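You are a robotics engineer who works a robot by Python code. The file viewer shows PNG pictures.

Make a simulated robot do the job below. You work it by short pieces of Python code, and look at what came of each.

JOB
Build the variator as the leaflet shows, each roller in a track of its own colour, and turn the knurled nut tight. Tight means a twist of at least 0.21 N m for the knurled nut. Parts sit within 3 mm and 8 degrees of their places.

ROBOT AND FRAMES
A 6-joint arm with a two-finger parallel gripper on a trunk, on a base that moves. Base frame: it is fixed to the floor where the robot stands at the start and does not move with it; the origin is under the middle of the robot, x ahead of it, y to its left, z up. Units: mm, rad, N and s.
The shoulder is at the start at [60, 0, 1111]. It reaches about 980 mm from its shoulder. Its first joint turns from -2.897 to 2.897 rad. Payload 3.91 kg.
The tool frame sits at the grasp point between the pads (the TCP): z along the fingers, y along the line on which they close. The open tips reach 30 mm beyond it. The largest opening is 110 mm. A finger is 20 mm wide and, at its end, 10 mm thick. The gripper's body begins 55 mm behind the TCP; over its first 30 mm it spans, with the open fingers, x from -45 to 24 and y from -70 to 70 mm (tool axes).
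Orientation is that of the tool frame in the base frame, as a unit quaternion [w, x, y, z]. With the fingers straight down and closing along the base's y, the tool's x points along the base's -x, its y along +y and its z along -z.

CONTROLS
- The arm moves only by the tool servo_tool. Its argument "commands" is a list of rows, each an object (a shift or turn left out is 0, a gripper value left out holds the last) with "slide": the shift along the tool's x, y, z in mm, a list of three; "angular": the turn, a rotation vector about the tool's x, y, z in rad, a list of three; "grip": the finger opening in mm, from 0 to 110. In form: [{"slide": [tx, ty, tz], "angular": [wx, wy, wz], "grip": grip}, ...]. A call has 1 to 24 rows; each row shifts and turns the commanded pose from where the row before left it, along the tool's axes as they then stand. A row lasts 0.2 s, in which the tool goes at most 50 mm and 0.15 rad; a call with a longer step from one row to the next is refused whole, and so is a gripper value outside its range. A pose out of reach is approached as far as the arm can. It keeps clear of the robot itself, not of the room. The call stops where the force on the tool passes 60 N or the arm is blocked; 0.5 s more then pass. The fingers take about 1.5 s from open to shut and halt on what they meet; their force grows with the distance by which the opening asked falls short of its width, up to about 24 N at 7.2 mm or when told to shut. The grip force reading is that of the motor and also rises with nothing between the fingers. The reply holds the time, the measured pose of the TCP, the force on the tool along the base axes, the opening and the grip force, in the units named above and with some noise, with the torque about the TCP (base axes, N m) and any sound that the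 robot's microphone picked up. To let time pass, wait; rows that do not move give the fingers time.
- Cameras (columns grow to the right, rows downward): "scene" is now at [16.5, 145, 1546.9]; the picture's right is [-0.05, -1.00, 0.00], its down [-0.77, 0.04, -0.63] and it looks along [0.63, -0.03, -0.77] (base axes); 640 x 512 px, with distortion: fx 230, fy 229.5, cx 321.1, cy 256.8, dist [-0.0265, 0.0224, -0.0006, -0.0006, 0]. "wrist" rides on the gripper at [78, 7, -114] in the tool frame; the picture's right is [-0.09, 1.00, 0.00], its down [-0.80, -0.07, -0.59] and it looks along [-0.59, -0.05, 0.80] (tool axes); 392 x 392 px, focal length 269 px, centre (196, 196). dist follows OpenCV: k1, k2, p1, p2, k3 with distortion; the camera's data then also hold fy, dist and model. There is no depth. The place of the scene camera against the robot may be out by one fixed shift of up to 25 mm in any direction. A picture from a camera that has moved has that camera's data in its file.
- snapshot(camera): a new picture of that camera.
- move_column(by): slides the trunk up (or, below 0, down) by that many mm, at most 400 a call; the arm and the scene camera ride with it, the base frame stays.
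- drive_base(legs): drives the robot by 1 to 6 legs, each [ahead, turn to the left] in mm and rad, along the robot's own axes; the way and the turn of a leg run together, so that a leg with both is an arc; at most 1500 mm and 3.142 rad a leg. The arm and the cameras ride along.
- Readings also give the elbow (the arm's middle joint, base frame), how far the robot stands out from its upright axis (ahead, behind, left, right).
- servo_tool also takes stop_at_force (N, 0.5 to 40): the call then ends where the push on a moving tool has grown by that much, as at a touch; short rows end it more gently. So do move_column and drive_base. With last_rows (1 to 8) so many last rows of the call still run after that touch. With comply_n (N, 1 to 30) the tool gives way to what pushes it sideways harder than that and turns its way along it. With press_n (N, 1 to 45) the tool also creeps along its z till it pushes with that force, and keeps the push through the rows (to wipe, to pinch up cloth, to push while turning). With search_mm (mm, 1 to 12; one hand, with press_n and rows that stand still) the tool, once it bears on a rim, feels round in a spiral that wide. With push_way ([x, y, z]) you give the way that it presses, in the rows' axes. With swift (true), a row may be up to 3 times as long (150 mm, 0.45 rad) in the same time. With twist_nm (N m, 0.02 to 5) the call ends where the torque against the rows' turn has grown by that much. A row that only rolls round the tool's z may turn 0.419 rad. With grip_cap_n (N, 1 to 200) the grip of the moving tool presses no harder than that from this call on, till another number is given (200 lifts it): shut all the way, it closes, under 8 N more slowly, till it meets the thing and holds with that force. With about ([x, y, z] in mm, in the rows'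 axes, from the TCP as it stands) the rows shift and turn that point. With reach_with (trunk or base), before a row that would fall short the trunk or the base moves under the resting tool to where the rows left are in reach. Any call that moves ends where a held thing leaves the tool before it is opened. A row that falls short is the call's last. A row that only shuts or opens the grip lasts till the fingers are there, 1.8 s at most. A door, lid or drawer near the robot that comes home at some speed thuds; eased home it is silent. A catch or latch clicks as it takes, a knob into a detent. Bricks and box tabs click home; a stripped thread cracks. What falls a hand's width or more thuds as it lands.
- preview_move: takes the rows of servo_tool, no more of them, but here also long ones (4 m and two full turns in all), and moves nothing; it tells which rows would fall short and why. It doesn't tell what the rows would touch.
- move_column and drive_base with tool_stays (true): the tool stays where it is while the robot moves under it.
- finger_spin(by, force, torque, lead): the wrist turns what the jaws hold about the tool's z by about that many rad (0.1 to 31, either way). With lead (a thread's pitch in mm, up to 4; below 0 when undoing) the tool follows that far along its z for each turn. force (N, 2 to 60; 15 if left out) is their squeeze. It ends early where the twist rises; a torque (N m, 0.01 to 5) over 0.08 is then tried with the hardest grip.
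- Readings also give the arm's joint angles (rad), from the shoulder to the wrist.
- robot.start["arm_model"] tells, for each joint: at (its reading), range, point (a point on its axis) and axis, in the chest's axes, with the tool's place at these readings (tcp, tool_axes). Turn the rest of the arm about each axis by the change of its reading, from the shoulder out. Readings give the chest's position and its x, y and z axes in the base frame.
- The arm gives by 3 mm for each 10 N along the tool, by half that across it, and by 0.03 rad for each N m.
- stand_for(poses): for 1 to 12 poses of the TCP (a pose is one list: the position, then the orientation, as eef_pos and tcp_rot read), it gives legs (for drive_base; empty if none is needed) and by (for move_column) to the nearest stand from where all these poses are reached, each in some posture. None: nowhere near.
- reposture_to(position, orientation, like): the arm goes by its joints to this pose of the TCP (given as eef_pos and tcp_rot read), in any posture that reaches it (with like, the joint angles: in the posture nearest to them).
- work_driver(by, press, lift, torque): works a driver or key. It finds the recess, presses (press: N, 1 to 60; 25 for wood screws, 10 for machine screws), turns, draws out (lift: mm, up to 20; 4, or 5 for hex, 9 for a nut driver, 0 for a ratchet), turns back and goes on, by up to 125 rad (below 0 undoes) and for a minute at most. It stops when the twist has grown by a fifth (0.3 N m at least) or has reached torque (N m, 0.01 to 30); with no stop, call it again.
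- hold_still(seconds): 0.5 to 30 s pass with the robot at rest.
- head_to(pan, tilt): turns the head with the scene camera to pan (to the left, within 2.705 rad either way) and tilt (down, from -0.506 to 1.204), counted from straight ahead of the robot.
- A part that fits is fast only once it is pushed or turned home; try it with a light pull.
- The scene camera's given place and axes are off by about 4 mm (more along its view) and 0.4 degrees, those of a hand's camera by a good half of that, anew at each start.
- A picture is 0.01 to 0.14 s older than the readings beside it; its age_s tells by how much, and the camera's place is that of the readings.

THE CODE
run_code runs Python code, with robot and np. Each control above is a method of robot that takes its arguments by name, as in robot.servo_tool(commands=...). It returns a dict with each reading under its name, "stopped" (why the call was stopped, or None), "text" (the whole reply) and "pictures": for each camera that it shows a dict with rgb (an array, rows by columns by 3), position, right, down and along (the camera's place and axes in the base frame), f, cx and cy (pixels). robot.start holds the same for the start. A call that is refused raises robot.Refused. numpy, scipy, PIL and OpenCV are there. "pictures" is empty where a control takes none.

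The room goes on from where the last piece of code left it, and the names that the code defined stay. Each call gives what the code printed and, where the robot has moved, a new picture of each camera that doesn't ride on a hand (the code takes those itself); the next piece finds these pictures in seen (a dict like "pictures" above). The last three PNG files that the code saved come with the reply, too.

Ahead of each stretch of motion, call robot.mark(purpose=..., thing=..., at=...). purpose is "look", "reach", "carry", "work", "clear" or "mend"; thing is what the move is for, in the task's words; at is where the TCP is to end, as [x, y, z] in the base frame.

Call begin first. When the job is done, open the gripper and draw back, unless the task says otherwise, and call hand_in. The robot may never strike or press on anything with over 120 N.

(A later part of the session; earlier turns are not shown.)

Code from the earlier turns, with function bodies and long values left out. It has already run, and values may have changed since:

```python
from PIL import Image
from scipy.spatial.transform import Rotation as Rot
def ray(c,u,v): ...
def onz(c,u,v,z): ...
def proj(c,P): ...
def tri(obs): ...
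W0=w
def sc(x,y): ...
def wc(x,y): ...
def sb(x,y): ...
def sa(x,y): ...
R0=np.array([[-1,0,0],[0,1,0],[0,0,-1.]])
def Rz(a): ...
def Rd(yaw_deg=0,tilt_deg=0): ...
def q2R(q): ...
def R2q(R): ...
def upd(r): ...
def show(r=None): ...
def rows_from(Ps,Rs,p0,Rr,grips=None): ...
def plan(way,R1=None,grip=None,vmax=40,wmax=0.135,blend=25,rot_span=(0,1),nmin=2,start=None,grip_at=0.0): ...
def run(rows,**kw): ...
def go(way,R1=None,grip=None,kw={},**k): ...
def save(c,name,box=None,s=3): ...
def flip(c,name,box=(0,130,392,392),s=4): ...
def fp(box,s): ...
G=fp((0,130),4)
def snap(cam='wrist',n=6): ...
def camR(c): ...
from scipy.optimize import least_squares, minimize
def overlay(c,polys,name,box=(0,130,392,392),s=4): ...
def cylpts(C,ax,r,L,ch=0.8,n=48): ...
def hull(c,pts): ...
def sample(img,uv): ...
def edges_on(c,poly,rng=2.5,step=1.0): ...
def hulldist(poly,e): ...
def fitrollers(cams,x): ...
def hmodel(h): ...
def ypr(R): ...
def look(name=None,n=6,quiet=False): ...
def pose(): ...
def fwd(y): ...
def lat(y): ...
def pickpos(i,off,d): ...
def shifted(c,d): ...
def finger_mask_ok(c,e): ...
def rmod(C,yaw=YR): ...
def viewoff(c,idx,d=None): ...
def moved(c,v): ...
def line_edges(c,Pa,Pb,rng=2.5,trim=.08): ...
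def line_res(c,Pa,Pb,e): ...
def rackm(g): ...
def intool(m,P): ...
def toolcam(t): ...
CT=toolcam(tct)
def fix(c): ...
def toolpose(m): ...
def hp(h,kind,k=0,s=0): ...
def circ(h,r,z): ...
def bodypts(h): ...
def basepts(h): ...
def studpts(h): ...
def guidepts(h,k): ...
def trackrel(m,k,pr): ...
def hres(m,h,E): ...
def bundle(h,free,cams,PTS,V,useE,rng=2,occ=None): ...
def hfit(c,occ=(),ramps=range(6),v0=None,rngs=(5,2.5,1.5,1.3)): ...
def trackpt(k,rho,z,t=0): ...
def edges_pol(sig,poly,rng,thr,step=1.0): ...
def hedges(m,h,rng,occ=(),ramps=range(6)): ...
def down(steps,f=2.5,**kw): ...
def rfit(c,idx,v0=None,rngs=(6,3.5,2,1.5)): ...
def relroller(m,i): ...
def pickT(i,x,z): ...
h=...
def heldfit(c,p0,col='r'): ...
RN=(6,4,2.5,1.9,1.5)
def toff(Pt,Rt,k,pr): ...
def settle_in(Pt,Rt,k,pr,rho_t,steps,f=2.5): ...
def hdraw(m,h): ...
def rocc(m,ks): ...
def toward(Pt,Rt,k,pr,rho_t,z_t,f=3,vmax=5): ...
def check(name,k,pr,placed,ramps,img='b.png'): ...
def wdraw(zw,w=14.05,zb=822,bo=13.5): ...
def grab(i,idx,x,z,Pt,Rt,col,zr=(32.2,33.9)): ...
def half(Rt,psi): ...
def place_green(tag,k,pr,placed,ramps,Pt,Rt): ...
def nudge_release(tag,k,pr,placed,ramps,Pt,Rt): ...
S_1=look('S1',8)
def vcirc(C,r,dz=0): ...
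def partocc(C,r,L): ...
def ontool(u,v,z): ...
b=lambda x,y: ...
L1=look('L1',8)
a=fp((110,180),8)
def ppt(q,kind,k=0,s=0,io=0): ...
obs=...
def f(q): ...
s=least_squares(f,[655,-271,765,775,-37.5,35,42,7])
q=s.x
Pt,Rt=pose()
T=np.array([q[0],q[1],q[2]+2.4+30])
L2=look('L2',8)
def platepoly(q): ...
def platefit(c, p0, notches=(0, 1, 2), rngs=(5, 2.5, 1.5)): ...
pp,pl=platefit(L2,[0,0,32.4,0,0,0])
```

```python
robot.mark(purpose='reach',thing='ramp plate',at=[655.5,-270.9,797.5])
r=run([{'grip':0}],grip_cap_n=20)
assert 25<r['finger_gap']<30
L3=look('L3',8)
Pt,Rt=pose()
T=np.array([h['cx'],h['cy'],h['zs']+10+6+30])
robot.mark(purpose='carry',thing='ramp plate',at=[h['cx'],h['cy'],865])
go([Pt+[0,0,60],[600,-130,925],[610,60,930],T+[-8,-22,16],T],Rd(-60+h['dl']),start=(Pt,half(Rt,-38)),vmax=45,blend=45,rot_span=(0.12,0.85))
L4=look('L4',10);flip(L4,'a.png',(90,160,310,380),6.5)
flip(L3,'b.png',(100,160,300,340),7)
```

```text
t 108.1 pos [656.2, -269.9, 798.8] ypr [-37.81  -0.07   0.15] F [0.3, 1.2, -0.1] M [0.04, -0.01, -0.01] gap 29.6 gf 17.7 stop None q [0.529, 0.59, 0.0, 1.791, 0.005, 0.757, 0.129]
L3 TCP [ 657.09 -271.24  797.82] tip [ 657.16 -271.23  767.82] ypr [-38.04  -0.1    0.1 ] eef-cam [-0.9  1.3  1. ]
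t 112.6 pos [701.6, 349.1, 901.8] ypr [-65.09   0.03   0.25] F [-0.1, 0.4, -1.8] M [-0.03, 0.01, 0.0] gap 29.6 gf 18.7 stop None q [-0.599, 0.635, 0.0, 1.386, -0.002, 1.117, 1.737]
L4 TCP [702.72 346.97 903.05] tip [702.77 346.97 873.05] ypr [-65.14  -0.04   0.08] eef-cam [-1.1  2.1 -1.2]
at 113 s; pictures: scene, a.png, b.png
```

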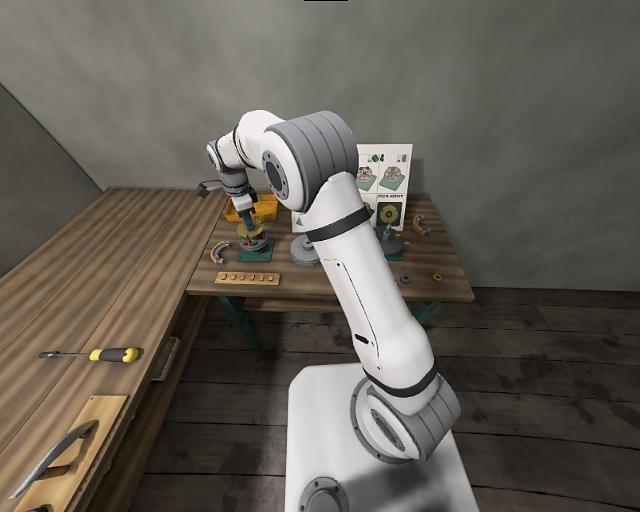

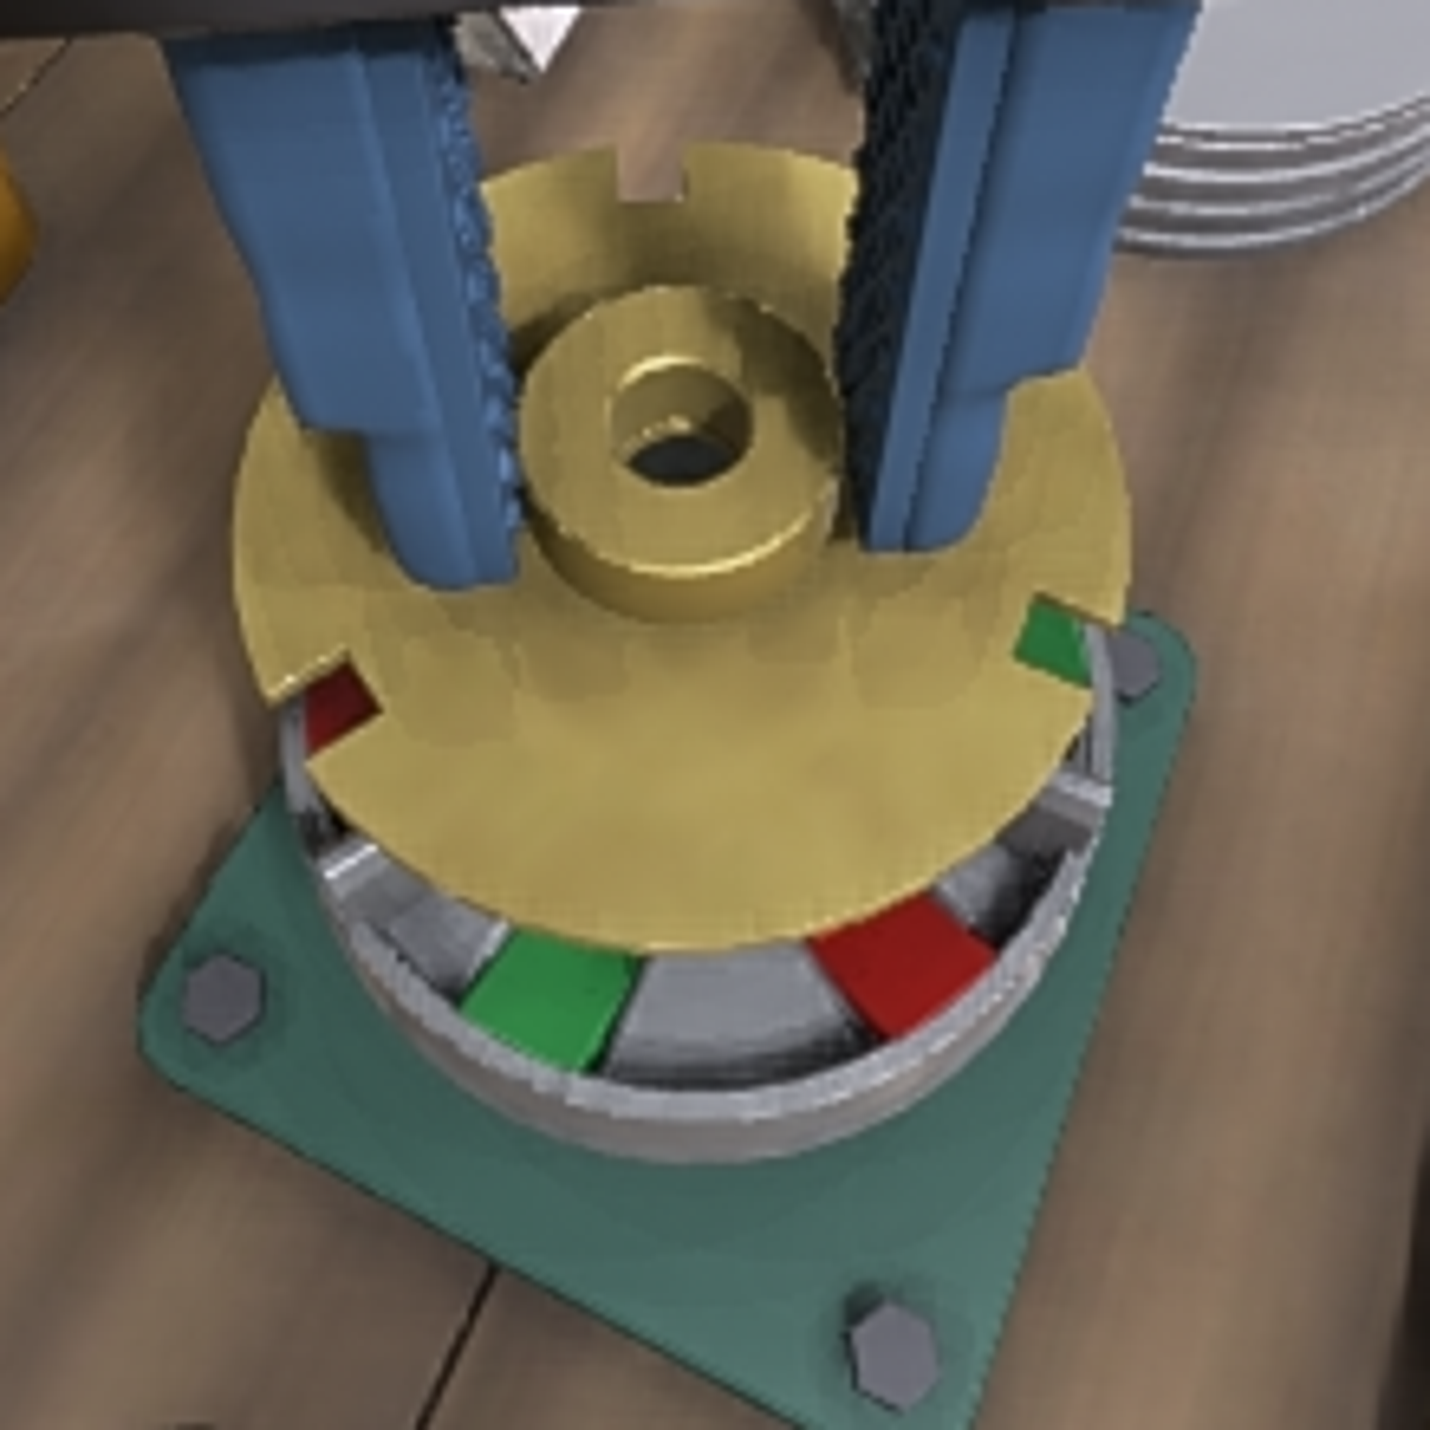

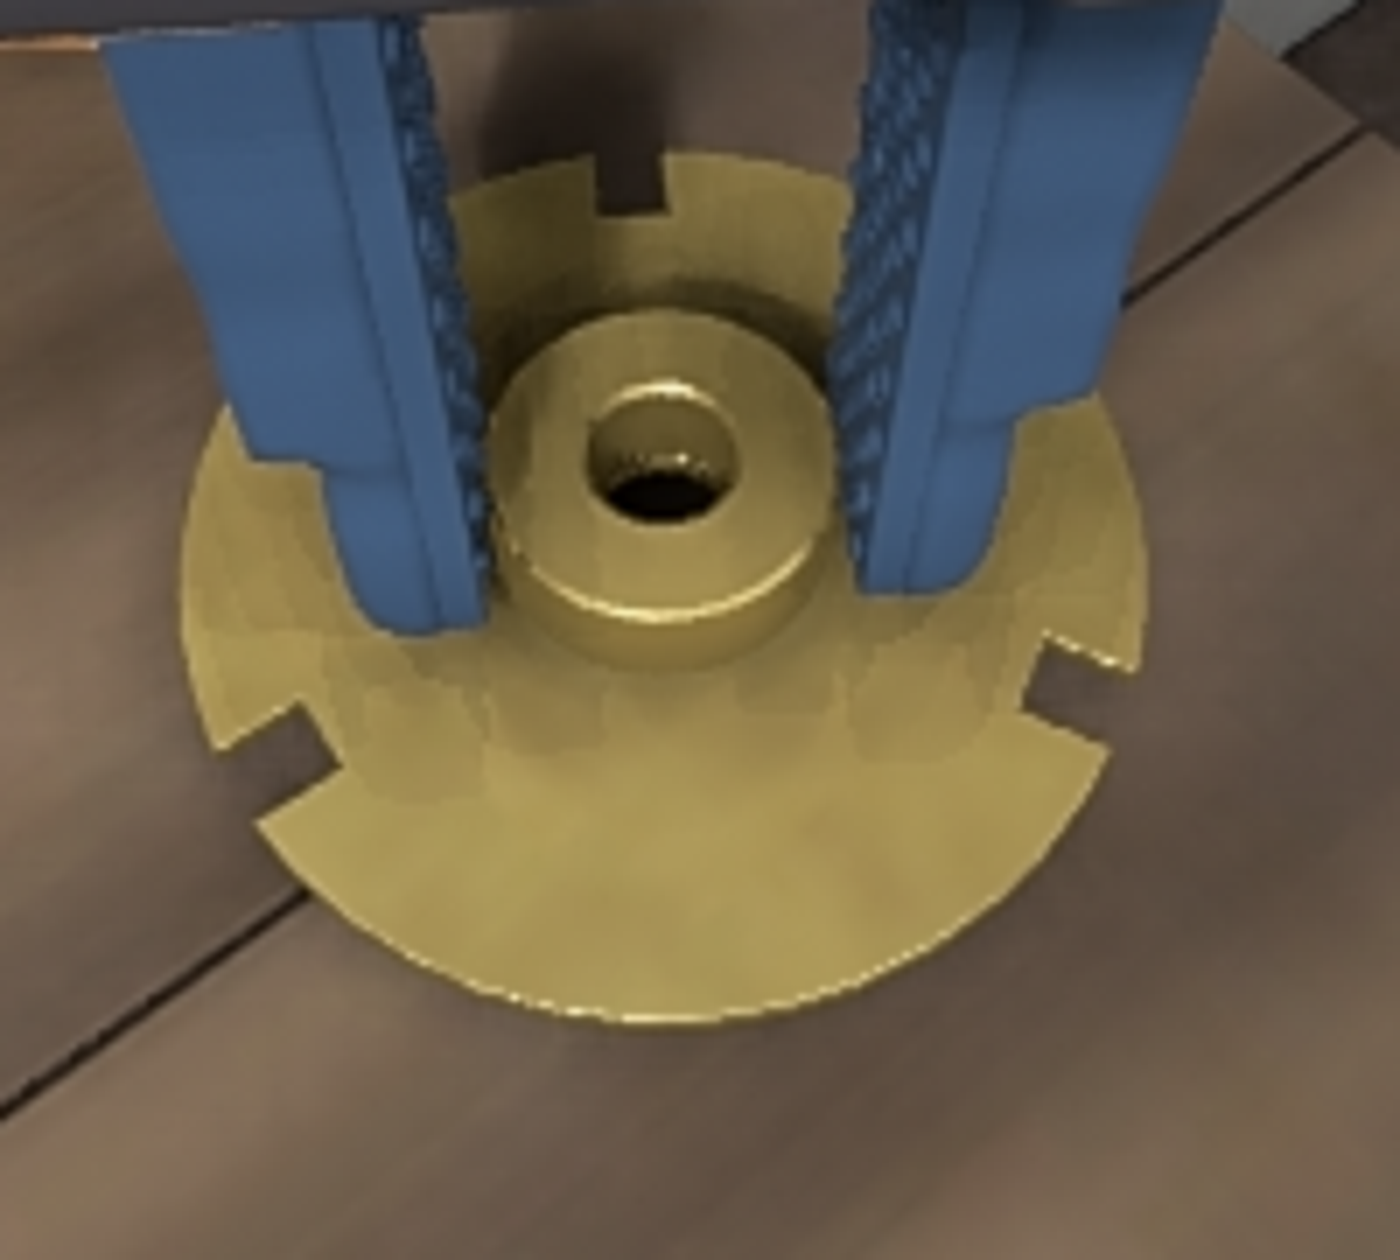

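```python
a=fp((90,160),6.5)
q0=np.array([0,0,0,q[3]-q[2],0,q[5],q[6],q[7]])
def PX(p,P):
    M=Rot.from_rotvec(np.radians([p[4],p[5],0])).as_matrix()@R0@Rz(np.radians(p[3]));return np.atleast_2d(P)@M.T+p[:3]
pobs=[(('hub',),a(681,422)),(('n',0,1,0),a(618,202)),(('n',0,-1,0),a(684,199)),(('n',0,1,1),a(614,143)),(('n',0,-1,1),a(686,140)),
(('n',1,-1,0),a(347,650)),(('n',1,1,0),a(382,712)),(('n',1,-1,1),a(270,699)),(('n',1,1,1),a(305,765)),
(('n',2,1,0),a(1038,591)),(('n',2,-1,0),a(1013,657)),(('n',2,1,1),a(1120,622)),(('n',2,-1,1),a(1092,690))]
s=least_squares(lambda p:np.concatenate([proj(CT,PX(p,ppt(q0,*k)))[0]-uv for k,uv in pobs]+[p[4:]*.5]),[0,0,33,0,0,0]);pp=s.x;print('plate',pp.round(2),s.fun.round(1))
def hfit2(c,occ,pts,rngs=RN):
    v=np.zeros(6)
    pf=lambda v:np.concatenate([proj(moved(c,v),hp(h,*k))[0]-uv for k,uv in pts]) if pts else np.zeros(0)
    pri=lambda v:np.r_[np.tile(v[:3]*.05,4),np.tile(v[3:]*.6,16)]
    if pts: v=least_squares(lambda v:np.r_[pf(v),pri(v)],v).x;rngs=rngs[2:]
    for rng in rngs:
        E=hedges(moved(c,v),h,rng,occ,[])
        v=least_squares(lambda v:np.r_[.4*hres(moved(c,v),h,E),np.tile(pf(v),3),pri(v)],v,loss='soft_l1',f_scale=.2).x
    m=moved(c,v);print('hfit',v.round(2),'mad',np.median(abs(hres(m,h,E))).round(2),{k:len(e) for k,e in E.items()},pf(v).round(1));return m
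poc=[hull(CT,PX(pp,vcirc([0,0,0],43)))]
m=hfit2(L4,poc,[(('bolt',0),a(222,993)),(('bolt',1),a(895,1355)),(('bolt',2),a(1120,663)),(('gout',0),a(325,877)),(('gout',1),a(1110,797))])
def platerel(m,pp):
    Pt,Rt=toolpose(m);C=Pt+Rt@pp[:3];n=Rt@(PX(pp,[1,0,0])[0]-pp[:3]);ang=np.degrees(np.arctan2(n[1],n[0]))-(-60+h['dl'])
    up=Rt@(PX(pp,[0,0,1])[0]-pp[:3])
    print('disc top centre - axis',(C-[h['cx'],h['cy'],0]).round(2),'notch angle err',round(ang,2),'tilt',np.degrees(up[:2]).round(2));return Pt,Rt,C,ang
Pt,Rt,Cc,ang=platerel(m,pp)
overlay(m,hdraw(m,h)[:3]+[(proj(CT,PX(pp,platepoly(q0))),(255,255,255))],'a.png',(90,160,310,380),6)
```

```text
plate [-1.26 -0.03 34.43  0.1   0.08 -0.15] [ 0.2 -0.2 -0.3  0.  -0.4  0.4 -0.2 -0.3  0.9 -0.   0.1  0.  -0.5 -0.1
  0.4  0.1 -0.1  0.2  0.3  0.3  0.3  0.1  0.1 -0.1 -0.7 -0.3  0.  -0.1]
hfit [ 1.33  0.43 -2.26 -0.08  0.23 -0.03] mad 0.13 {'body': 159, 'inn': 125} [-0.1 -0.9 -0.1  0.2 -0.4  0.   0.8  0.7  0.1 -0.1]
disc top centre - axis [  1.89  -0.79 866.34] notch angle err -0.16 tilt [0.15 0.26]
at 113 s; pictures: a.png
```

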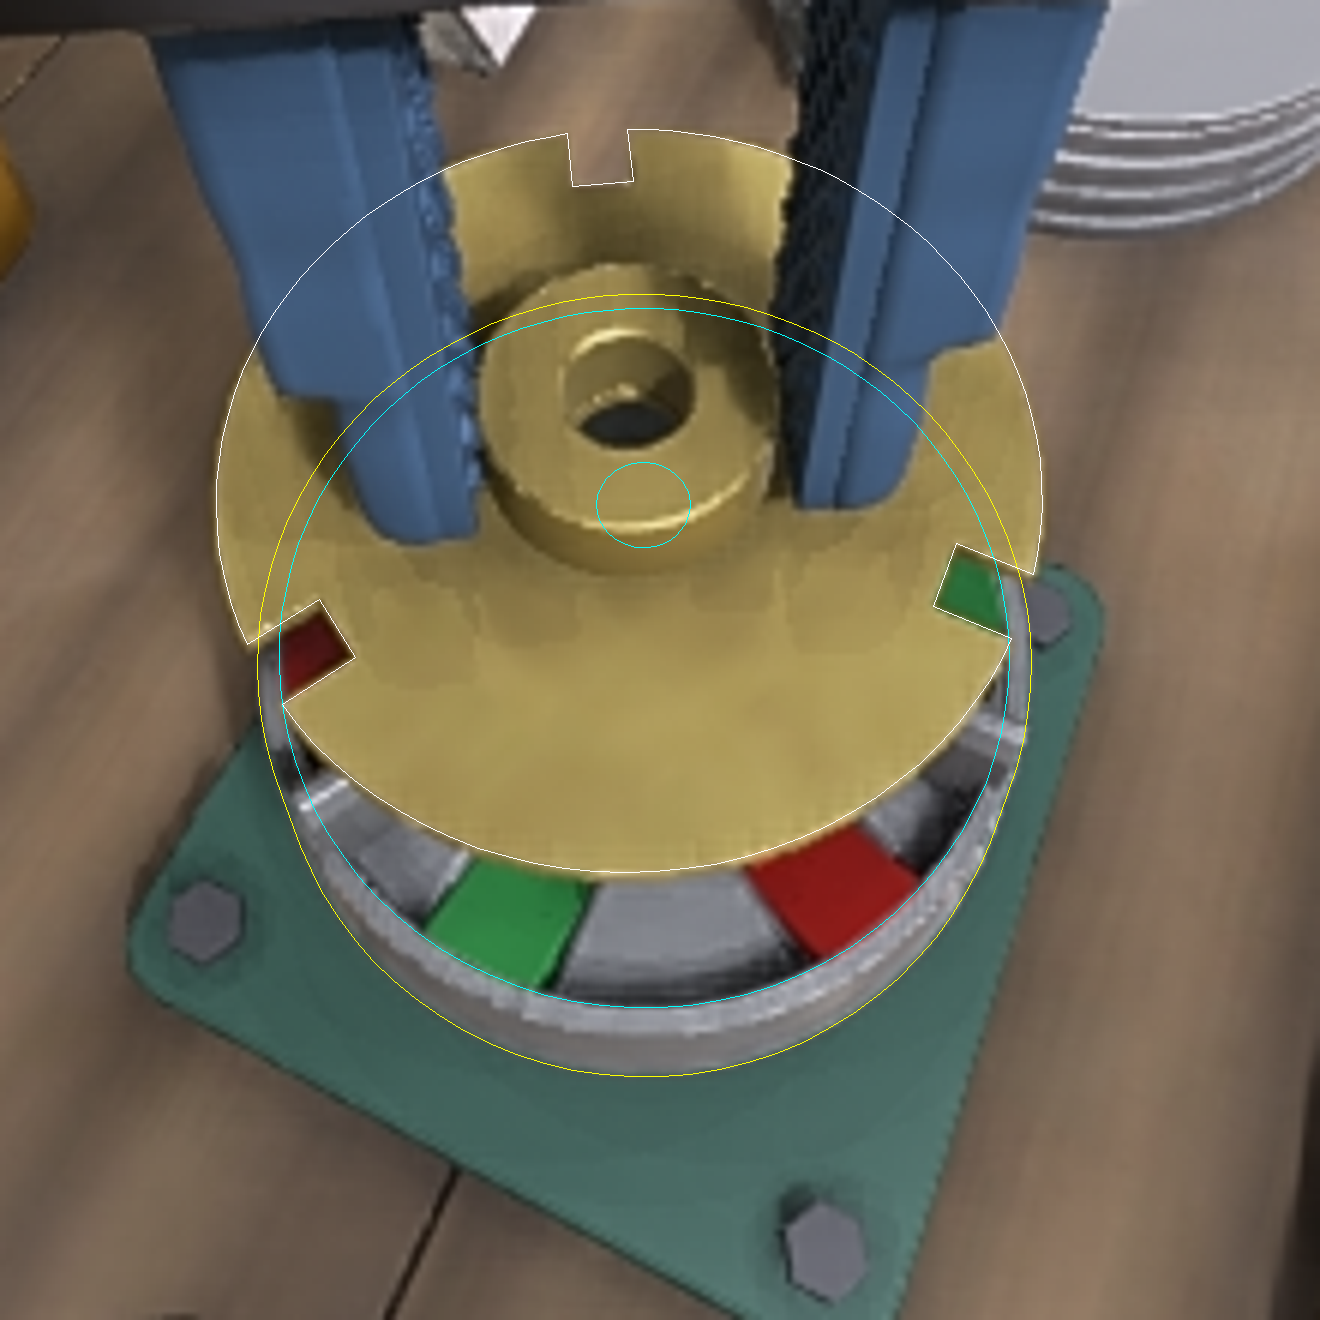

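```python
d=np.array([-1.75,0.5,-6.0])
go([Pt+d*[1,1,.5],Pt+d],None,start=(Pt,Rt),vmax=4,blend=3,kw=dict(stop_at_force=4))
L5=look('L5',8)
def boltpts(m,ks):
    out=[];img=m['rgb'].astype(float);gr=img[...,1]-img[...,0]
    for k in ks:
        uv=proj(m,hp(h,'bolt',k))[0]
        if uv.min()<12 or uv.max()>380: continue
        for it in range(3):
            yy,xx=np.mgrid[:392,:392];msk=(np.hypot(xx+.5-uv[0],yy+.5-uv[1])<9)&(gr<6)&(img[...,2]>img[...,1])&(img.mean(2)>70)
            if msk.sum()<40: break
            uv=np.array([xx[msk].mean()+.5,yy[msk].mean()+.5])
        else: out.append((('bolt',k),uv))
    return out
m=hfit2(L5,poc,boltpts(moved(L5,np.array([1.2,.3,-1])),[0,1]))
Pt,Rt,Cc,ang=platerel(m,pp)
overlay(m,hdraw(m,h)[:3]+[(proj(CT,PX(pp,platepoly(q0))),(255,255,255))],'a.png',(90,160,310,380),6)
```

```text
t 113.5 pos [700.4, 349.9, 895.5] ypr [-65.09   0.03   0.25] F [0.3, 0.3, -1.9] M [0.01, 0.01, 0.0] gap 29.6 gf 18.5 stop None q [-0.602, 0.637, 0.0, 1.398, -0.002, 1.103, 1.738]
L5 TCP [701.   348.59 896.14] tip [701.01 348.53 866.14] ypr [-65.13  -0.1   -0.02] eef-cam [-0.6  1.3 -0.6]
hfit [ 0.61 -0.76 -1.02 -0.05  0.1   0.04] mad 0.11 {'body': 159, 'inn': 127} [-0.1  0.1 -0.3 -0.1]
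disc top centre - axis [ -0.17  -0.32 860.71] notch angle err -0.08 tilt [0.09 0.33]
at 113 s; pictures: scene, a.png
```

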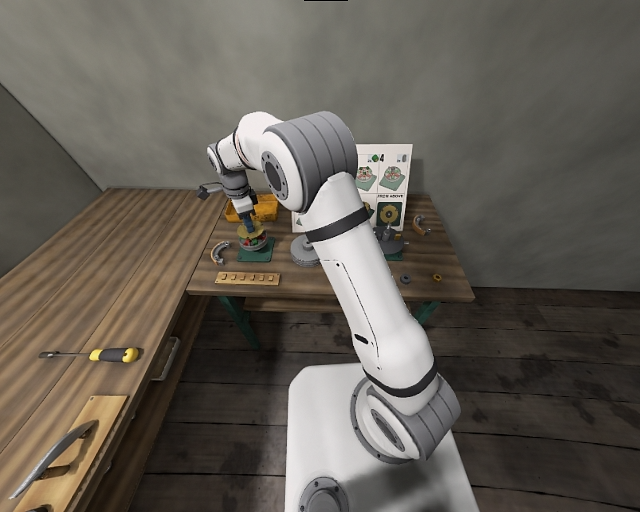

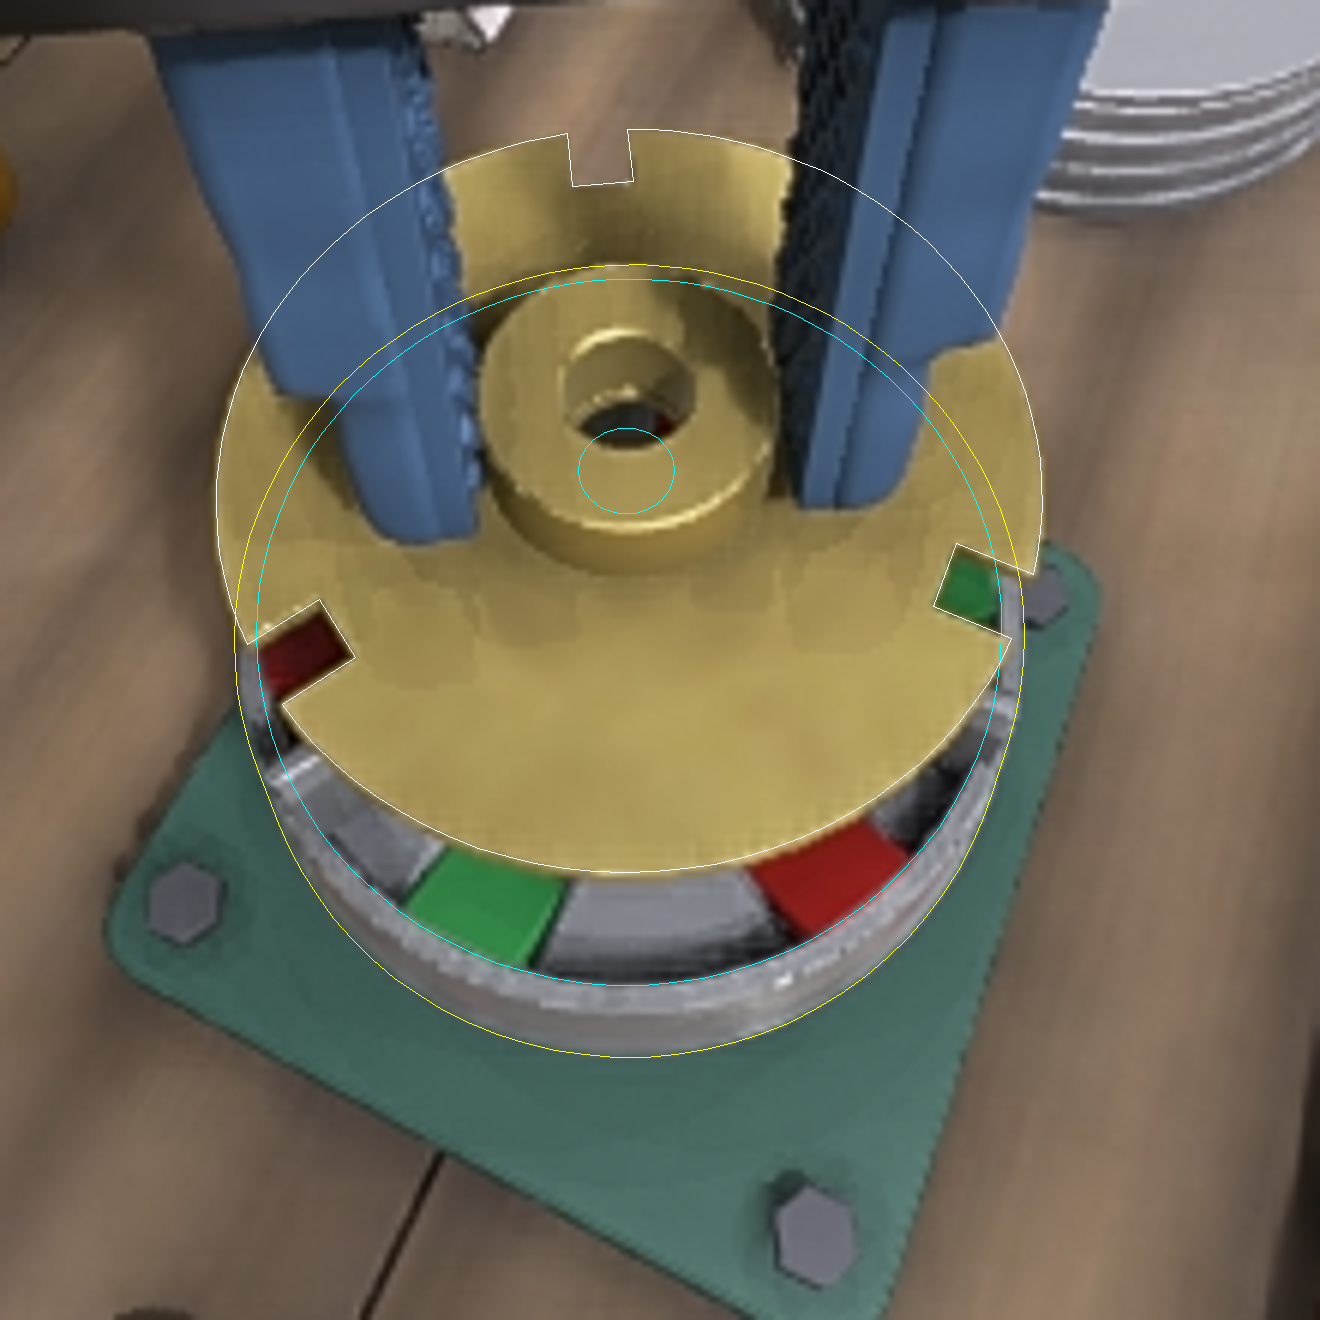

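```python
r=down([1.5,1.5,1.5,1.5,2,3,3,3,2,1.5,1.5,1.5,1.5,1.5,1.5,1,1,1,1],f=5)
L6=look('L6',8)
m=hfit2(L6,poc,boltpts(moved(L6,np.array([1,0,0])),[0,1]))
Pt,Rt,Cc,ang=platerel(m,pp)
overlay(m,hdraw(m,h)[:3]+[(proj(CT,PX(pp,platepoly(q0))),(255,255,255))],'a.png',(80,150,310,350),6)
```

```text
t 117.0 pos [699.8, 348.7, 872.8] ypr [-65.09  -0.03   0.16] F [-0.5, 0.5, -1.4] M [0.04, -0.02, 0.02] gap 29.6 gf 17.6 stop stopped in row 15: the force on the tool changed by as much as was asked; the commanded pose now lies on the row's line, as far along as the tool got q [-0.602, 0.66, 0.0, 1.424, -0.002, 1.054, 1.738]
L6 TCP [701.33 348.94 872.47] tip [701.35 348.91 842.47] ypr [-65.06  -0.06   0.02] eef-cam [-1.5 -0.2  0.3]
hfit [ 0.37 -1.23 -0.67 -0.07  0.14  0.04] mad 0.13 {'body': 193, 'inn': 140} [-0.2  0.2 -0.2  0. ]
disc top centre - axis [ -0.16  -0.46 837.4 ] notch angle err -0.01 tilt [0.1  0.29]
at 117 s; pictures: scene, a.png
```

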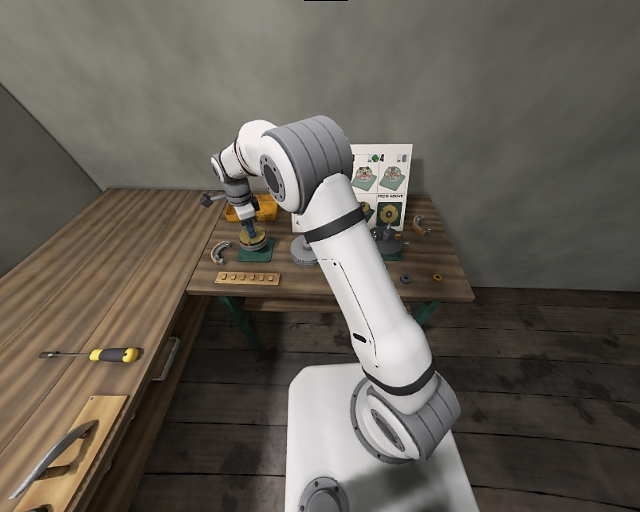

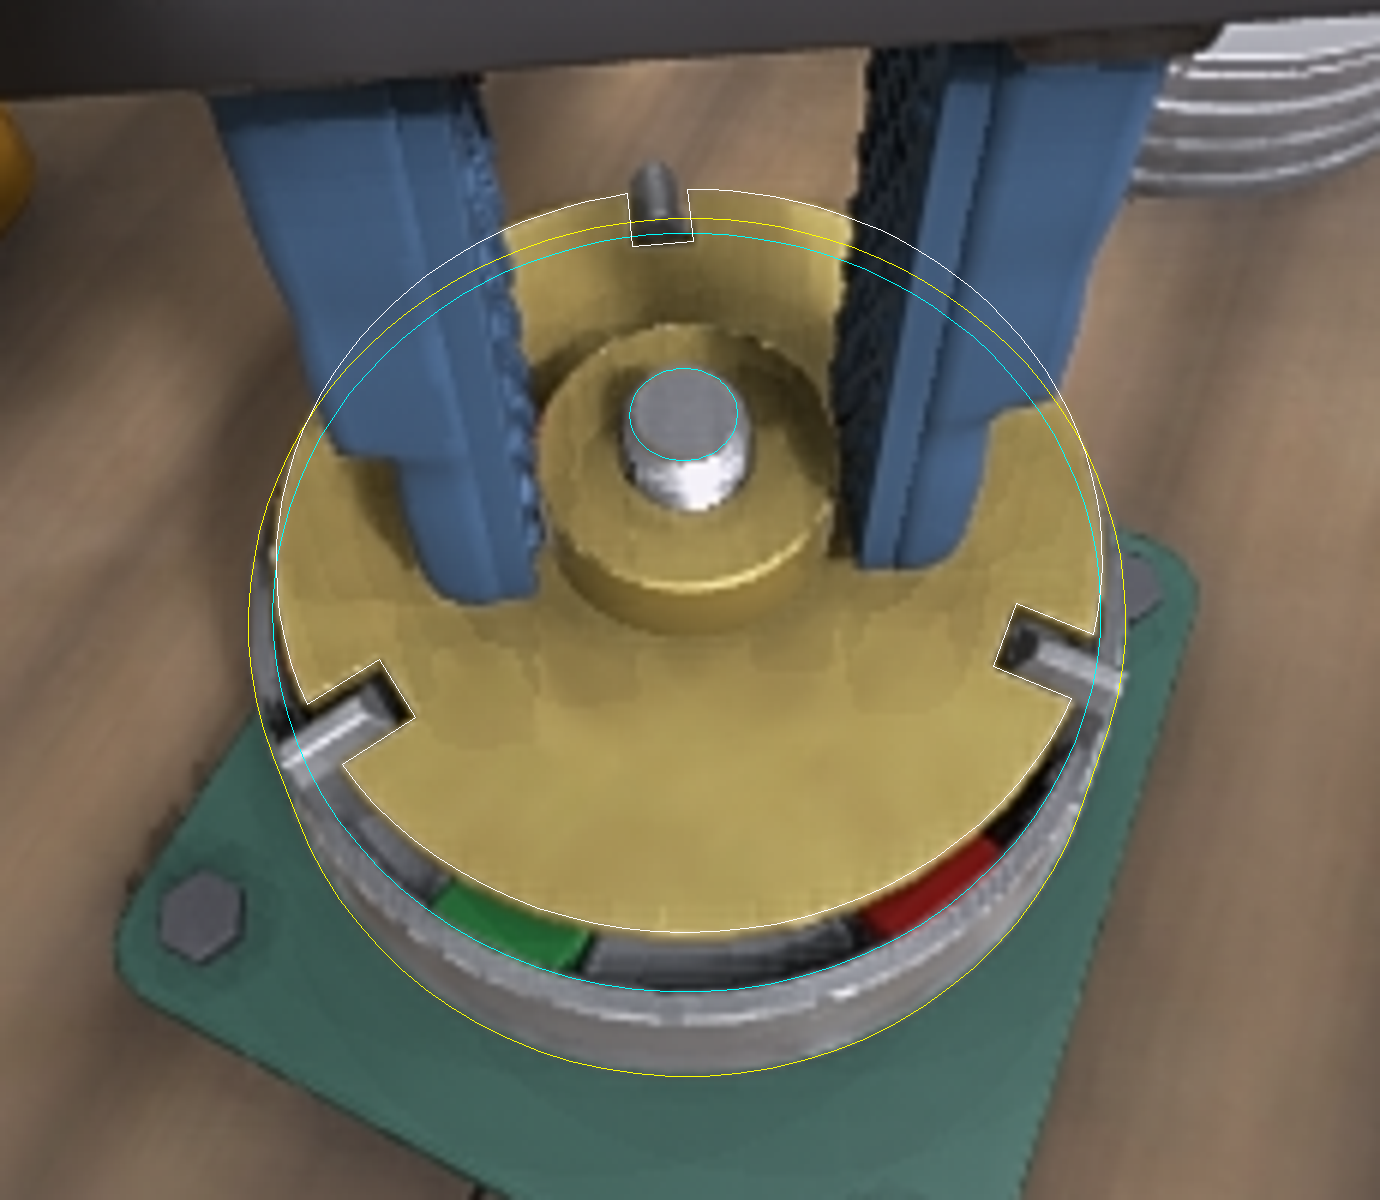

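```python
print(r['text'])
L6=look('L6',14)
flip(L6,'a.png',(115,245,175,295),20);flip(L6,'b.png',(230,235,280,285),20)
s_=snap('scene',10);Image.fromarray(s_['rgb']).crop((228,215,280,265)).resize((1040,1000),Image.LANCZOS).save('c.png')
```

```text
time_s: 117.0
eef_pos: [699.8, 348.7, 872.8]
tcp_rot: [0.001, 0.538, 0.843, 0.001]
ft_force: [-0.5, 0.5, -1.4]
moment: [0.04, -0.02, 0.02]
finger_gap: 29.6
gripper_force: 17.6
joint angles: [-0.602, 0.66, 0.0, 1.424, -0.002, 1.054, 1.738]
elbow: [419.0, 159.4, 1223.2]
joints allow a turn about the tool's z of: [1.222, -4.712]
trunk travel left (down, up): [-359.0, 251.0]
robot x, y, heading: [130.5, 0.3, 0.001]
stands out: [629.0, 260.0, 448.0, 263.0]
chest position: [131.1, -1.6, 933.7]
chest axes: [[1.0, 0.0002, -0.0003], [-0.0002, 1.0, -0.0002], [0.0003, 0.0002, 1.0]]
head pan, tilt: [-0.054, 0.885]
stopped in row 15: the force on the tool changed by as much as was asked; the commanded pose now lies on the row's line, as far along as the tool got
L6 TCP [701.33 348.94 872.47] tip [701.35 348.91 842.47] ypr [-65.06  -0.06   0.02] eef-cam [-1.5 -0.2  0.3]
at 117 s; pictures: a.png, b.png, c.png
```

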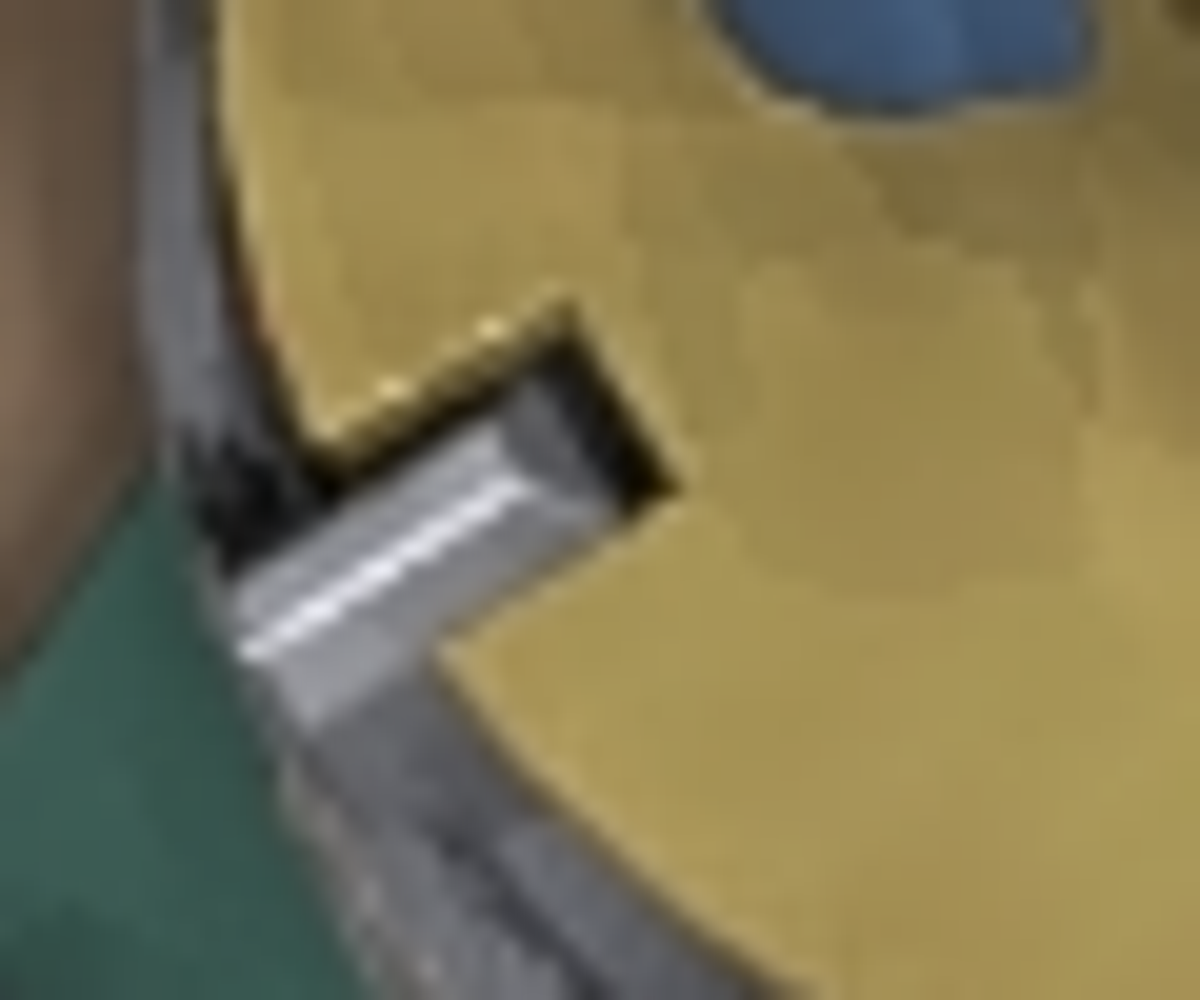

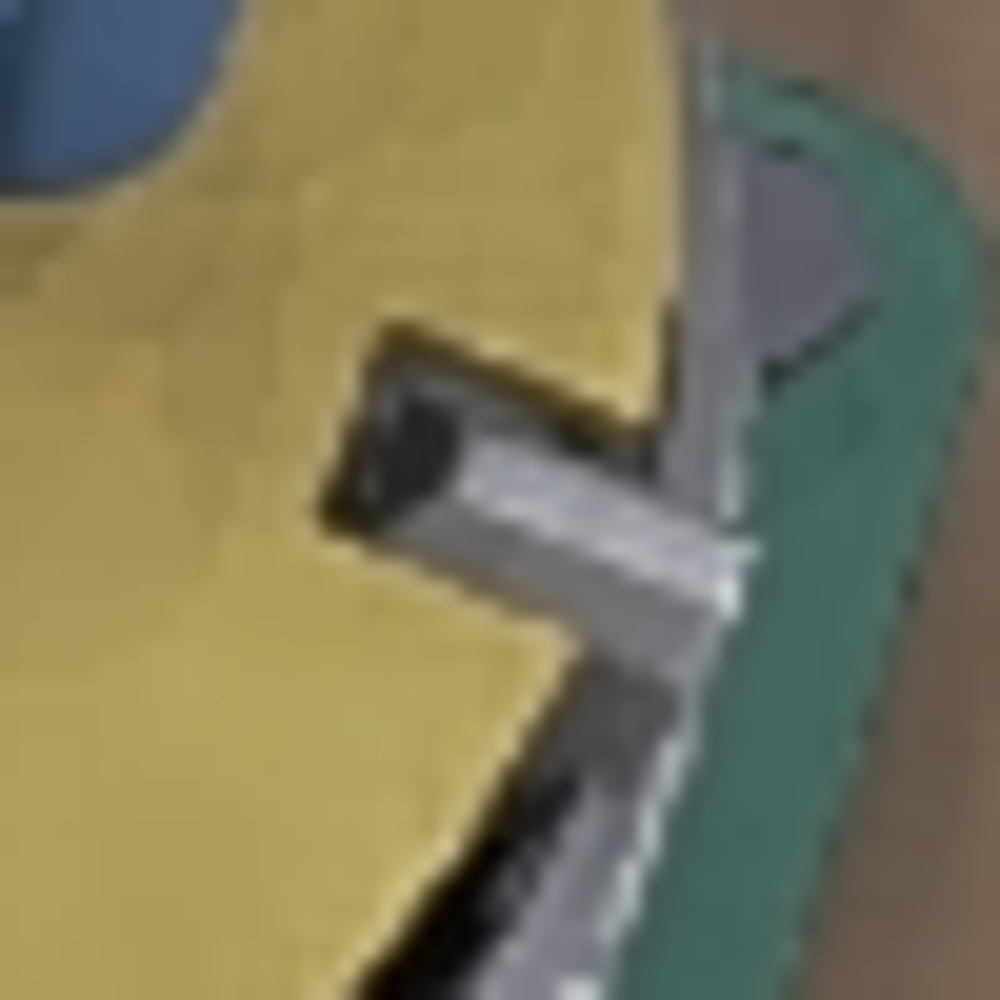

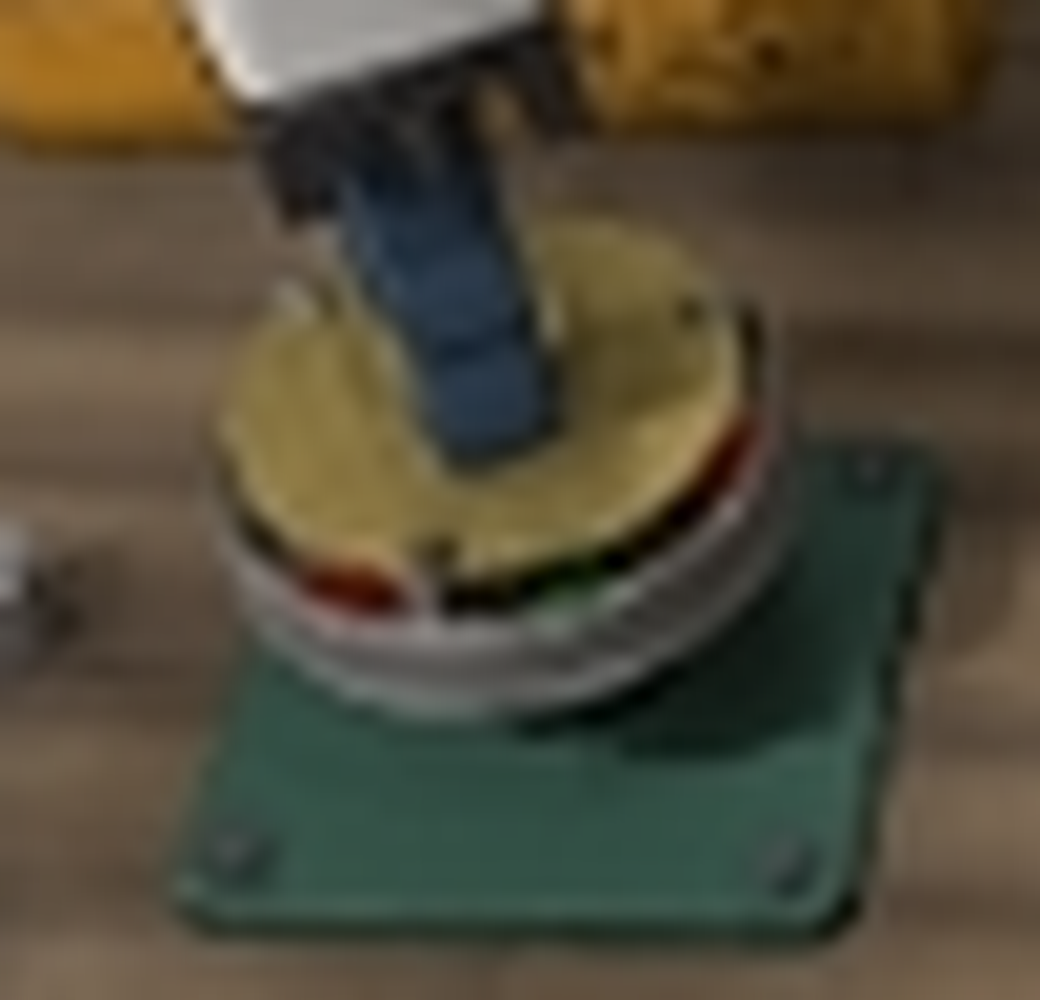

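```python
d=Rt.T@np.array([0.3,0.45,0])
rows=[{'slide':[float(d[0]),float(d[1]),0.]}]+[{'slide':[0,0,.8]}]*10
r=run(rows,stop_at_force=8)
L7=look('L7',8)
m=hfit2(L7,poc,boltpts(moved(L7,np.array([0.5,-.5,0])),[0,1]))
Pt,Rt,Cc,ang=platerel(m,pp)
overlay(m,hdraw(m,h)[:3]+[(proj(CT,PX(pp,platepoly(q0))),(255,255,255))],'a.png',(80,150,310,350),6)
```

```text
t 120.0 pos [699.9, 349.8, 868.1] ypr [-65.09   0.03   0.25] F [-0.3, 0.8, 1.4] M [-0.02, 0.02, -0.01] gap 29.6 gf 18.8 stop stopped in row 11: the force on the tool changed by as much as was asked; the commanded pose now lies on the row's line, as far along as the tool got q [-0.602, 0.667, 0.0, 1.426, -0.002, 1.045, 1.738]
L7 TCP [701.25 348.8  867.3 ] tip [701.26 348.77 837.3 ] ypr [-65.02  -0.07  -0.  ] eef-cam [-1.3  1.   0.8]
hfit [ 0.98 -0.62  0.32 -0.06  0.11  0.05] mad 0.15 {'body': 212, 'inn': 144} [-0.3  0.2 -0.1  0.2]
disc top centre - axis [  0.45   0.02 833.22] notch angle err 0.03 tilt [0.09 0.31]
at 120 s; pictures: scene, a.png
```

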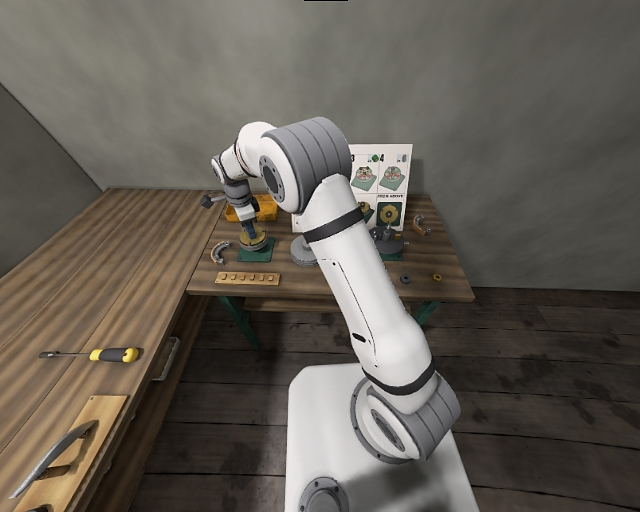

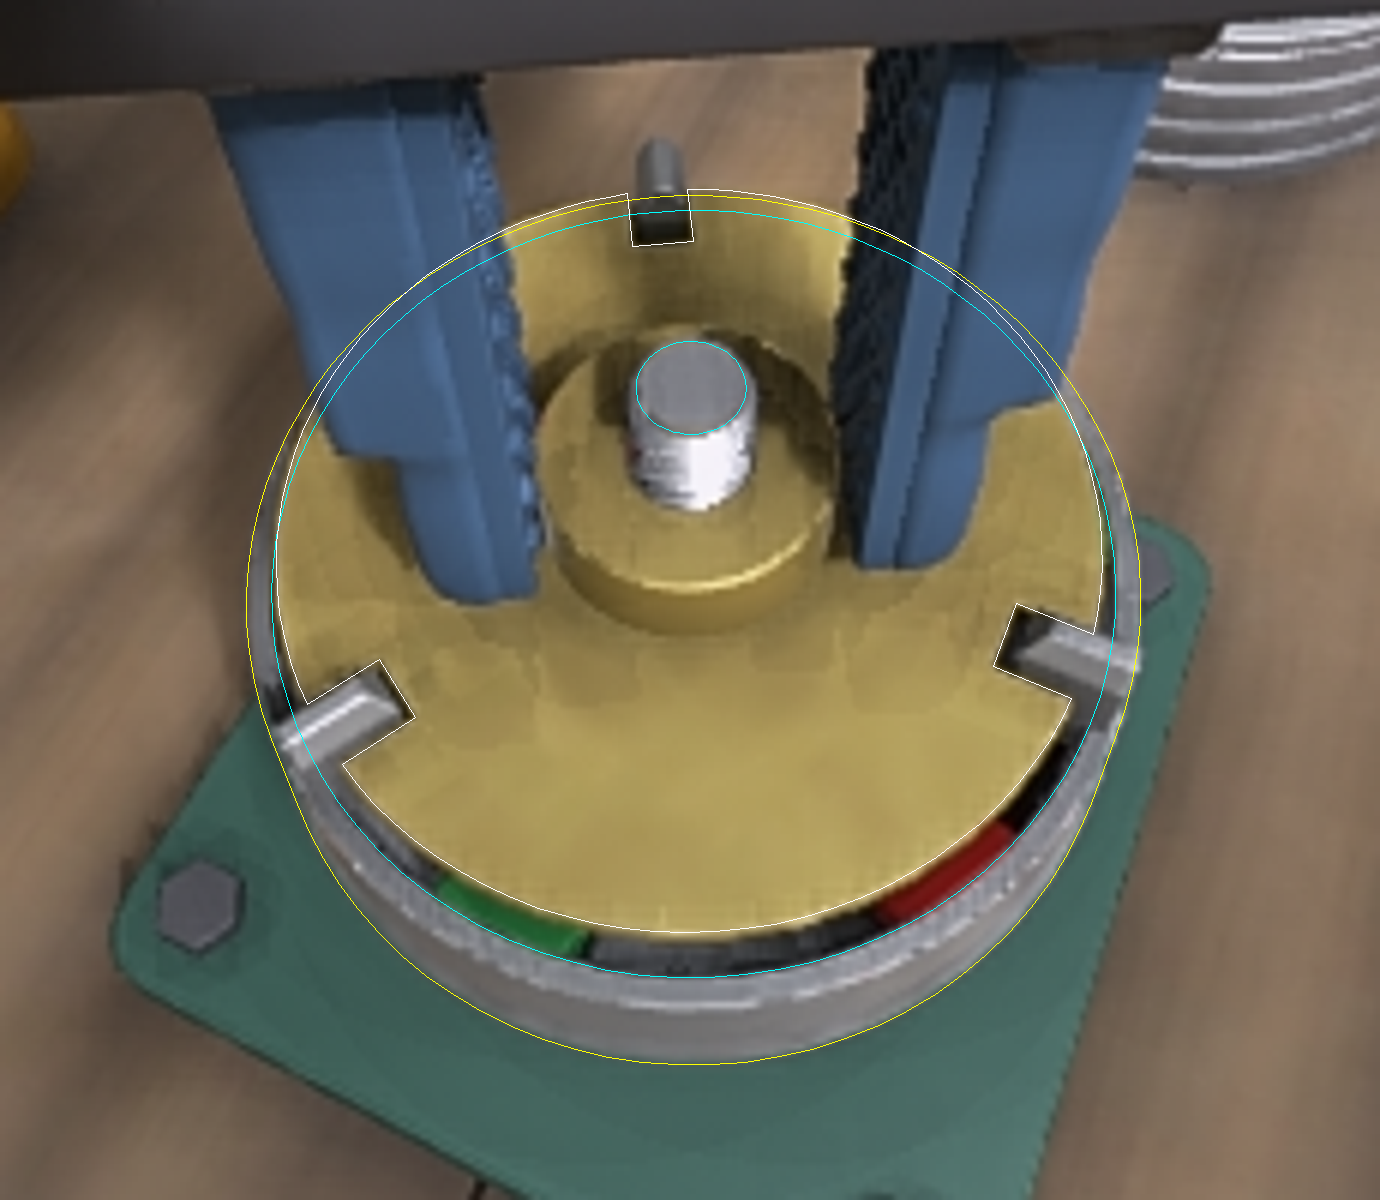

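```python
robot.mark(purpose='clear',thing='ramp plate',at=(Pt+[0,0,40]).tolist())
r=run([{'grip':46}])
L8=look('L8',8);m=hfit2(L8,poc,boltpts(moved(L8,np.array([0.8,-.5,0])),[0,1]));Pt,Rt=toolpose(m)
qq=np.array([h['cx'],h['cy'],833.0,844,-60+h['dl'],q[5],q[6],q[7]])
overlay(m,[(platepoly(qq),(255,255,255))],'b.png',(80,150,310,350),5)
Cn=np.array([542.1,-143.5,775.4]);T=Cn+[0,0,30+35]
robot.mark(purpose='reach',thing='knurled nut',at=[542.1,-143.5,795])
go([Pt+[0,0,48],[600,90,905],T+[4,22,35],T],Rd(45),grip=48,start=(Pt,half(Rt,-65)),vmax=46,wmax=.14,blend=30,rot_span=(0.06,0.96))
N1=look('N1',8);flip(N1,'a.png',(130,200,260,320),10)
```

```text
t 120.8 pos [700.1, 349.8, 867.8] ypr [-65.09   0.03   0.25] F [-0.2, -0.2, -0.9] M [0.02, -0.04, 0.02] gap 46.5 gf 0.0 stop None q [-0.602, 0.668, 0.0, 1.426, -0.002, 1.045, 1.738]
L8 TCP [701.4  348.78 867.  ] tip [701.41 348.74 837.  ] ypr [-65.02  -0.07  -0.03] eef-cam [-1.3  1.   0.8]
hfit [ 1.05 -0.53  0.38 -0.06  0.11  0.01] mad 0.14 {'body': 216, 'inn': 144} [-0.3  0.2 -0.1  0.1]
t 125.1 pos [538.9, -143.2, 839.3] ypr [45.18 -0.17 -0.19] F [-0.1, 0.7, -0.1] M [0.0, 0.03, -0.01] gap 48.0 gf 0.0 stop None q [0.393, 0.213, 0.0, 2.279, 0.002, 0.646, -1.182]
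N1 TCP [ 538.98 -143.79  839.4 ] tip [ 539.12 -143.84  809.4 ] ypr [45.17 -0.12 -0.25] eef-cam [-0.1  0.6 -0.1]
at 125 s; pictures: scene, b.png, a.png
```

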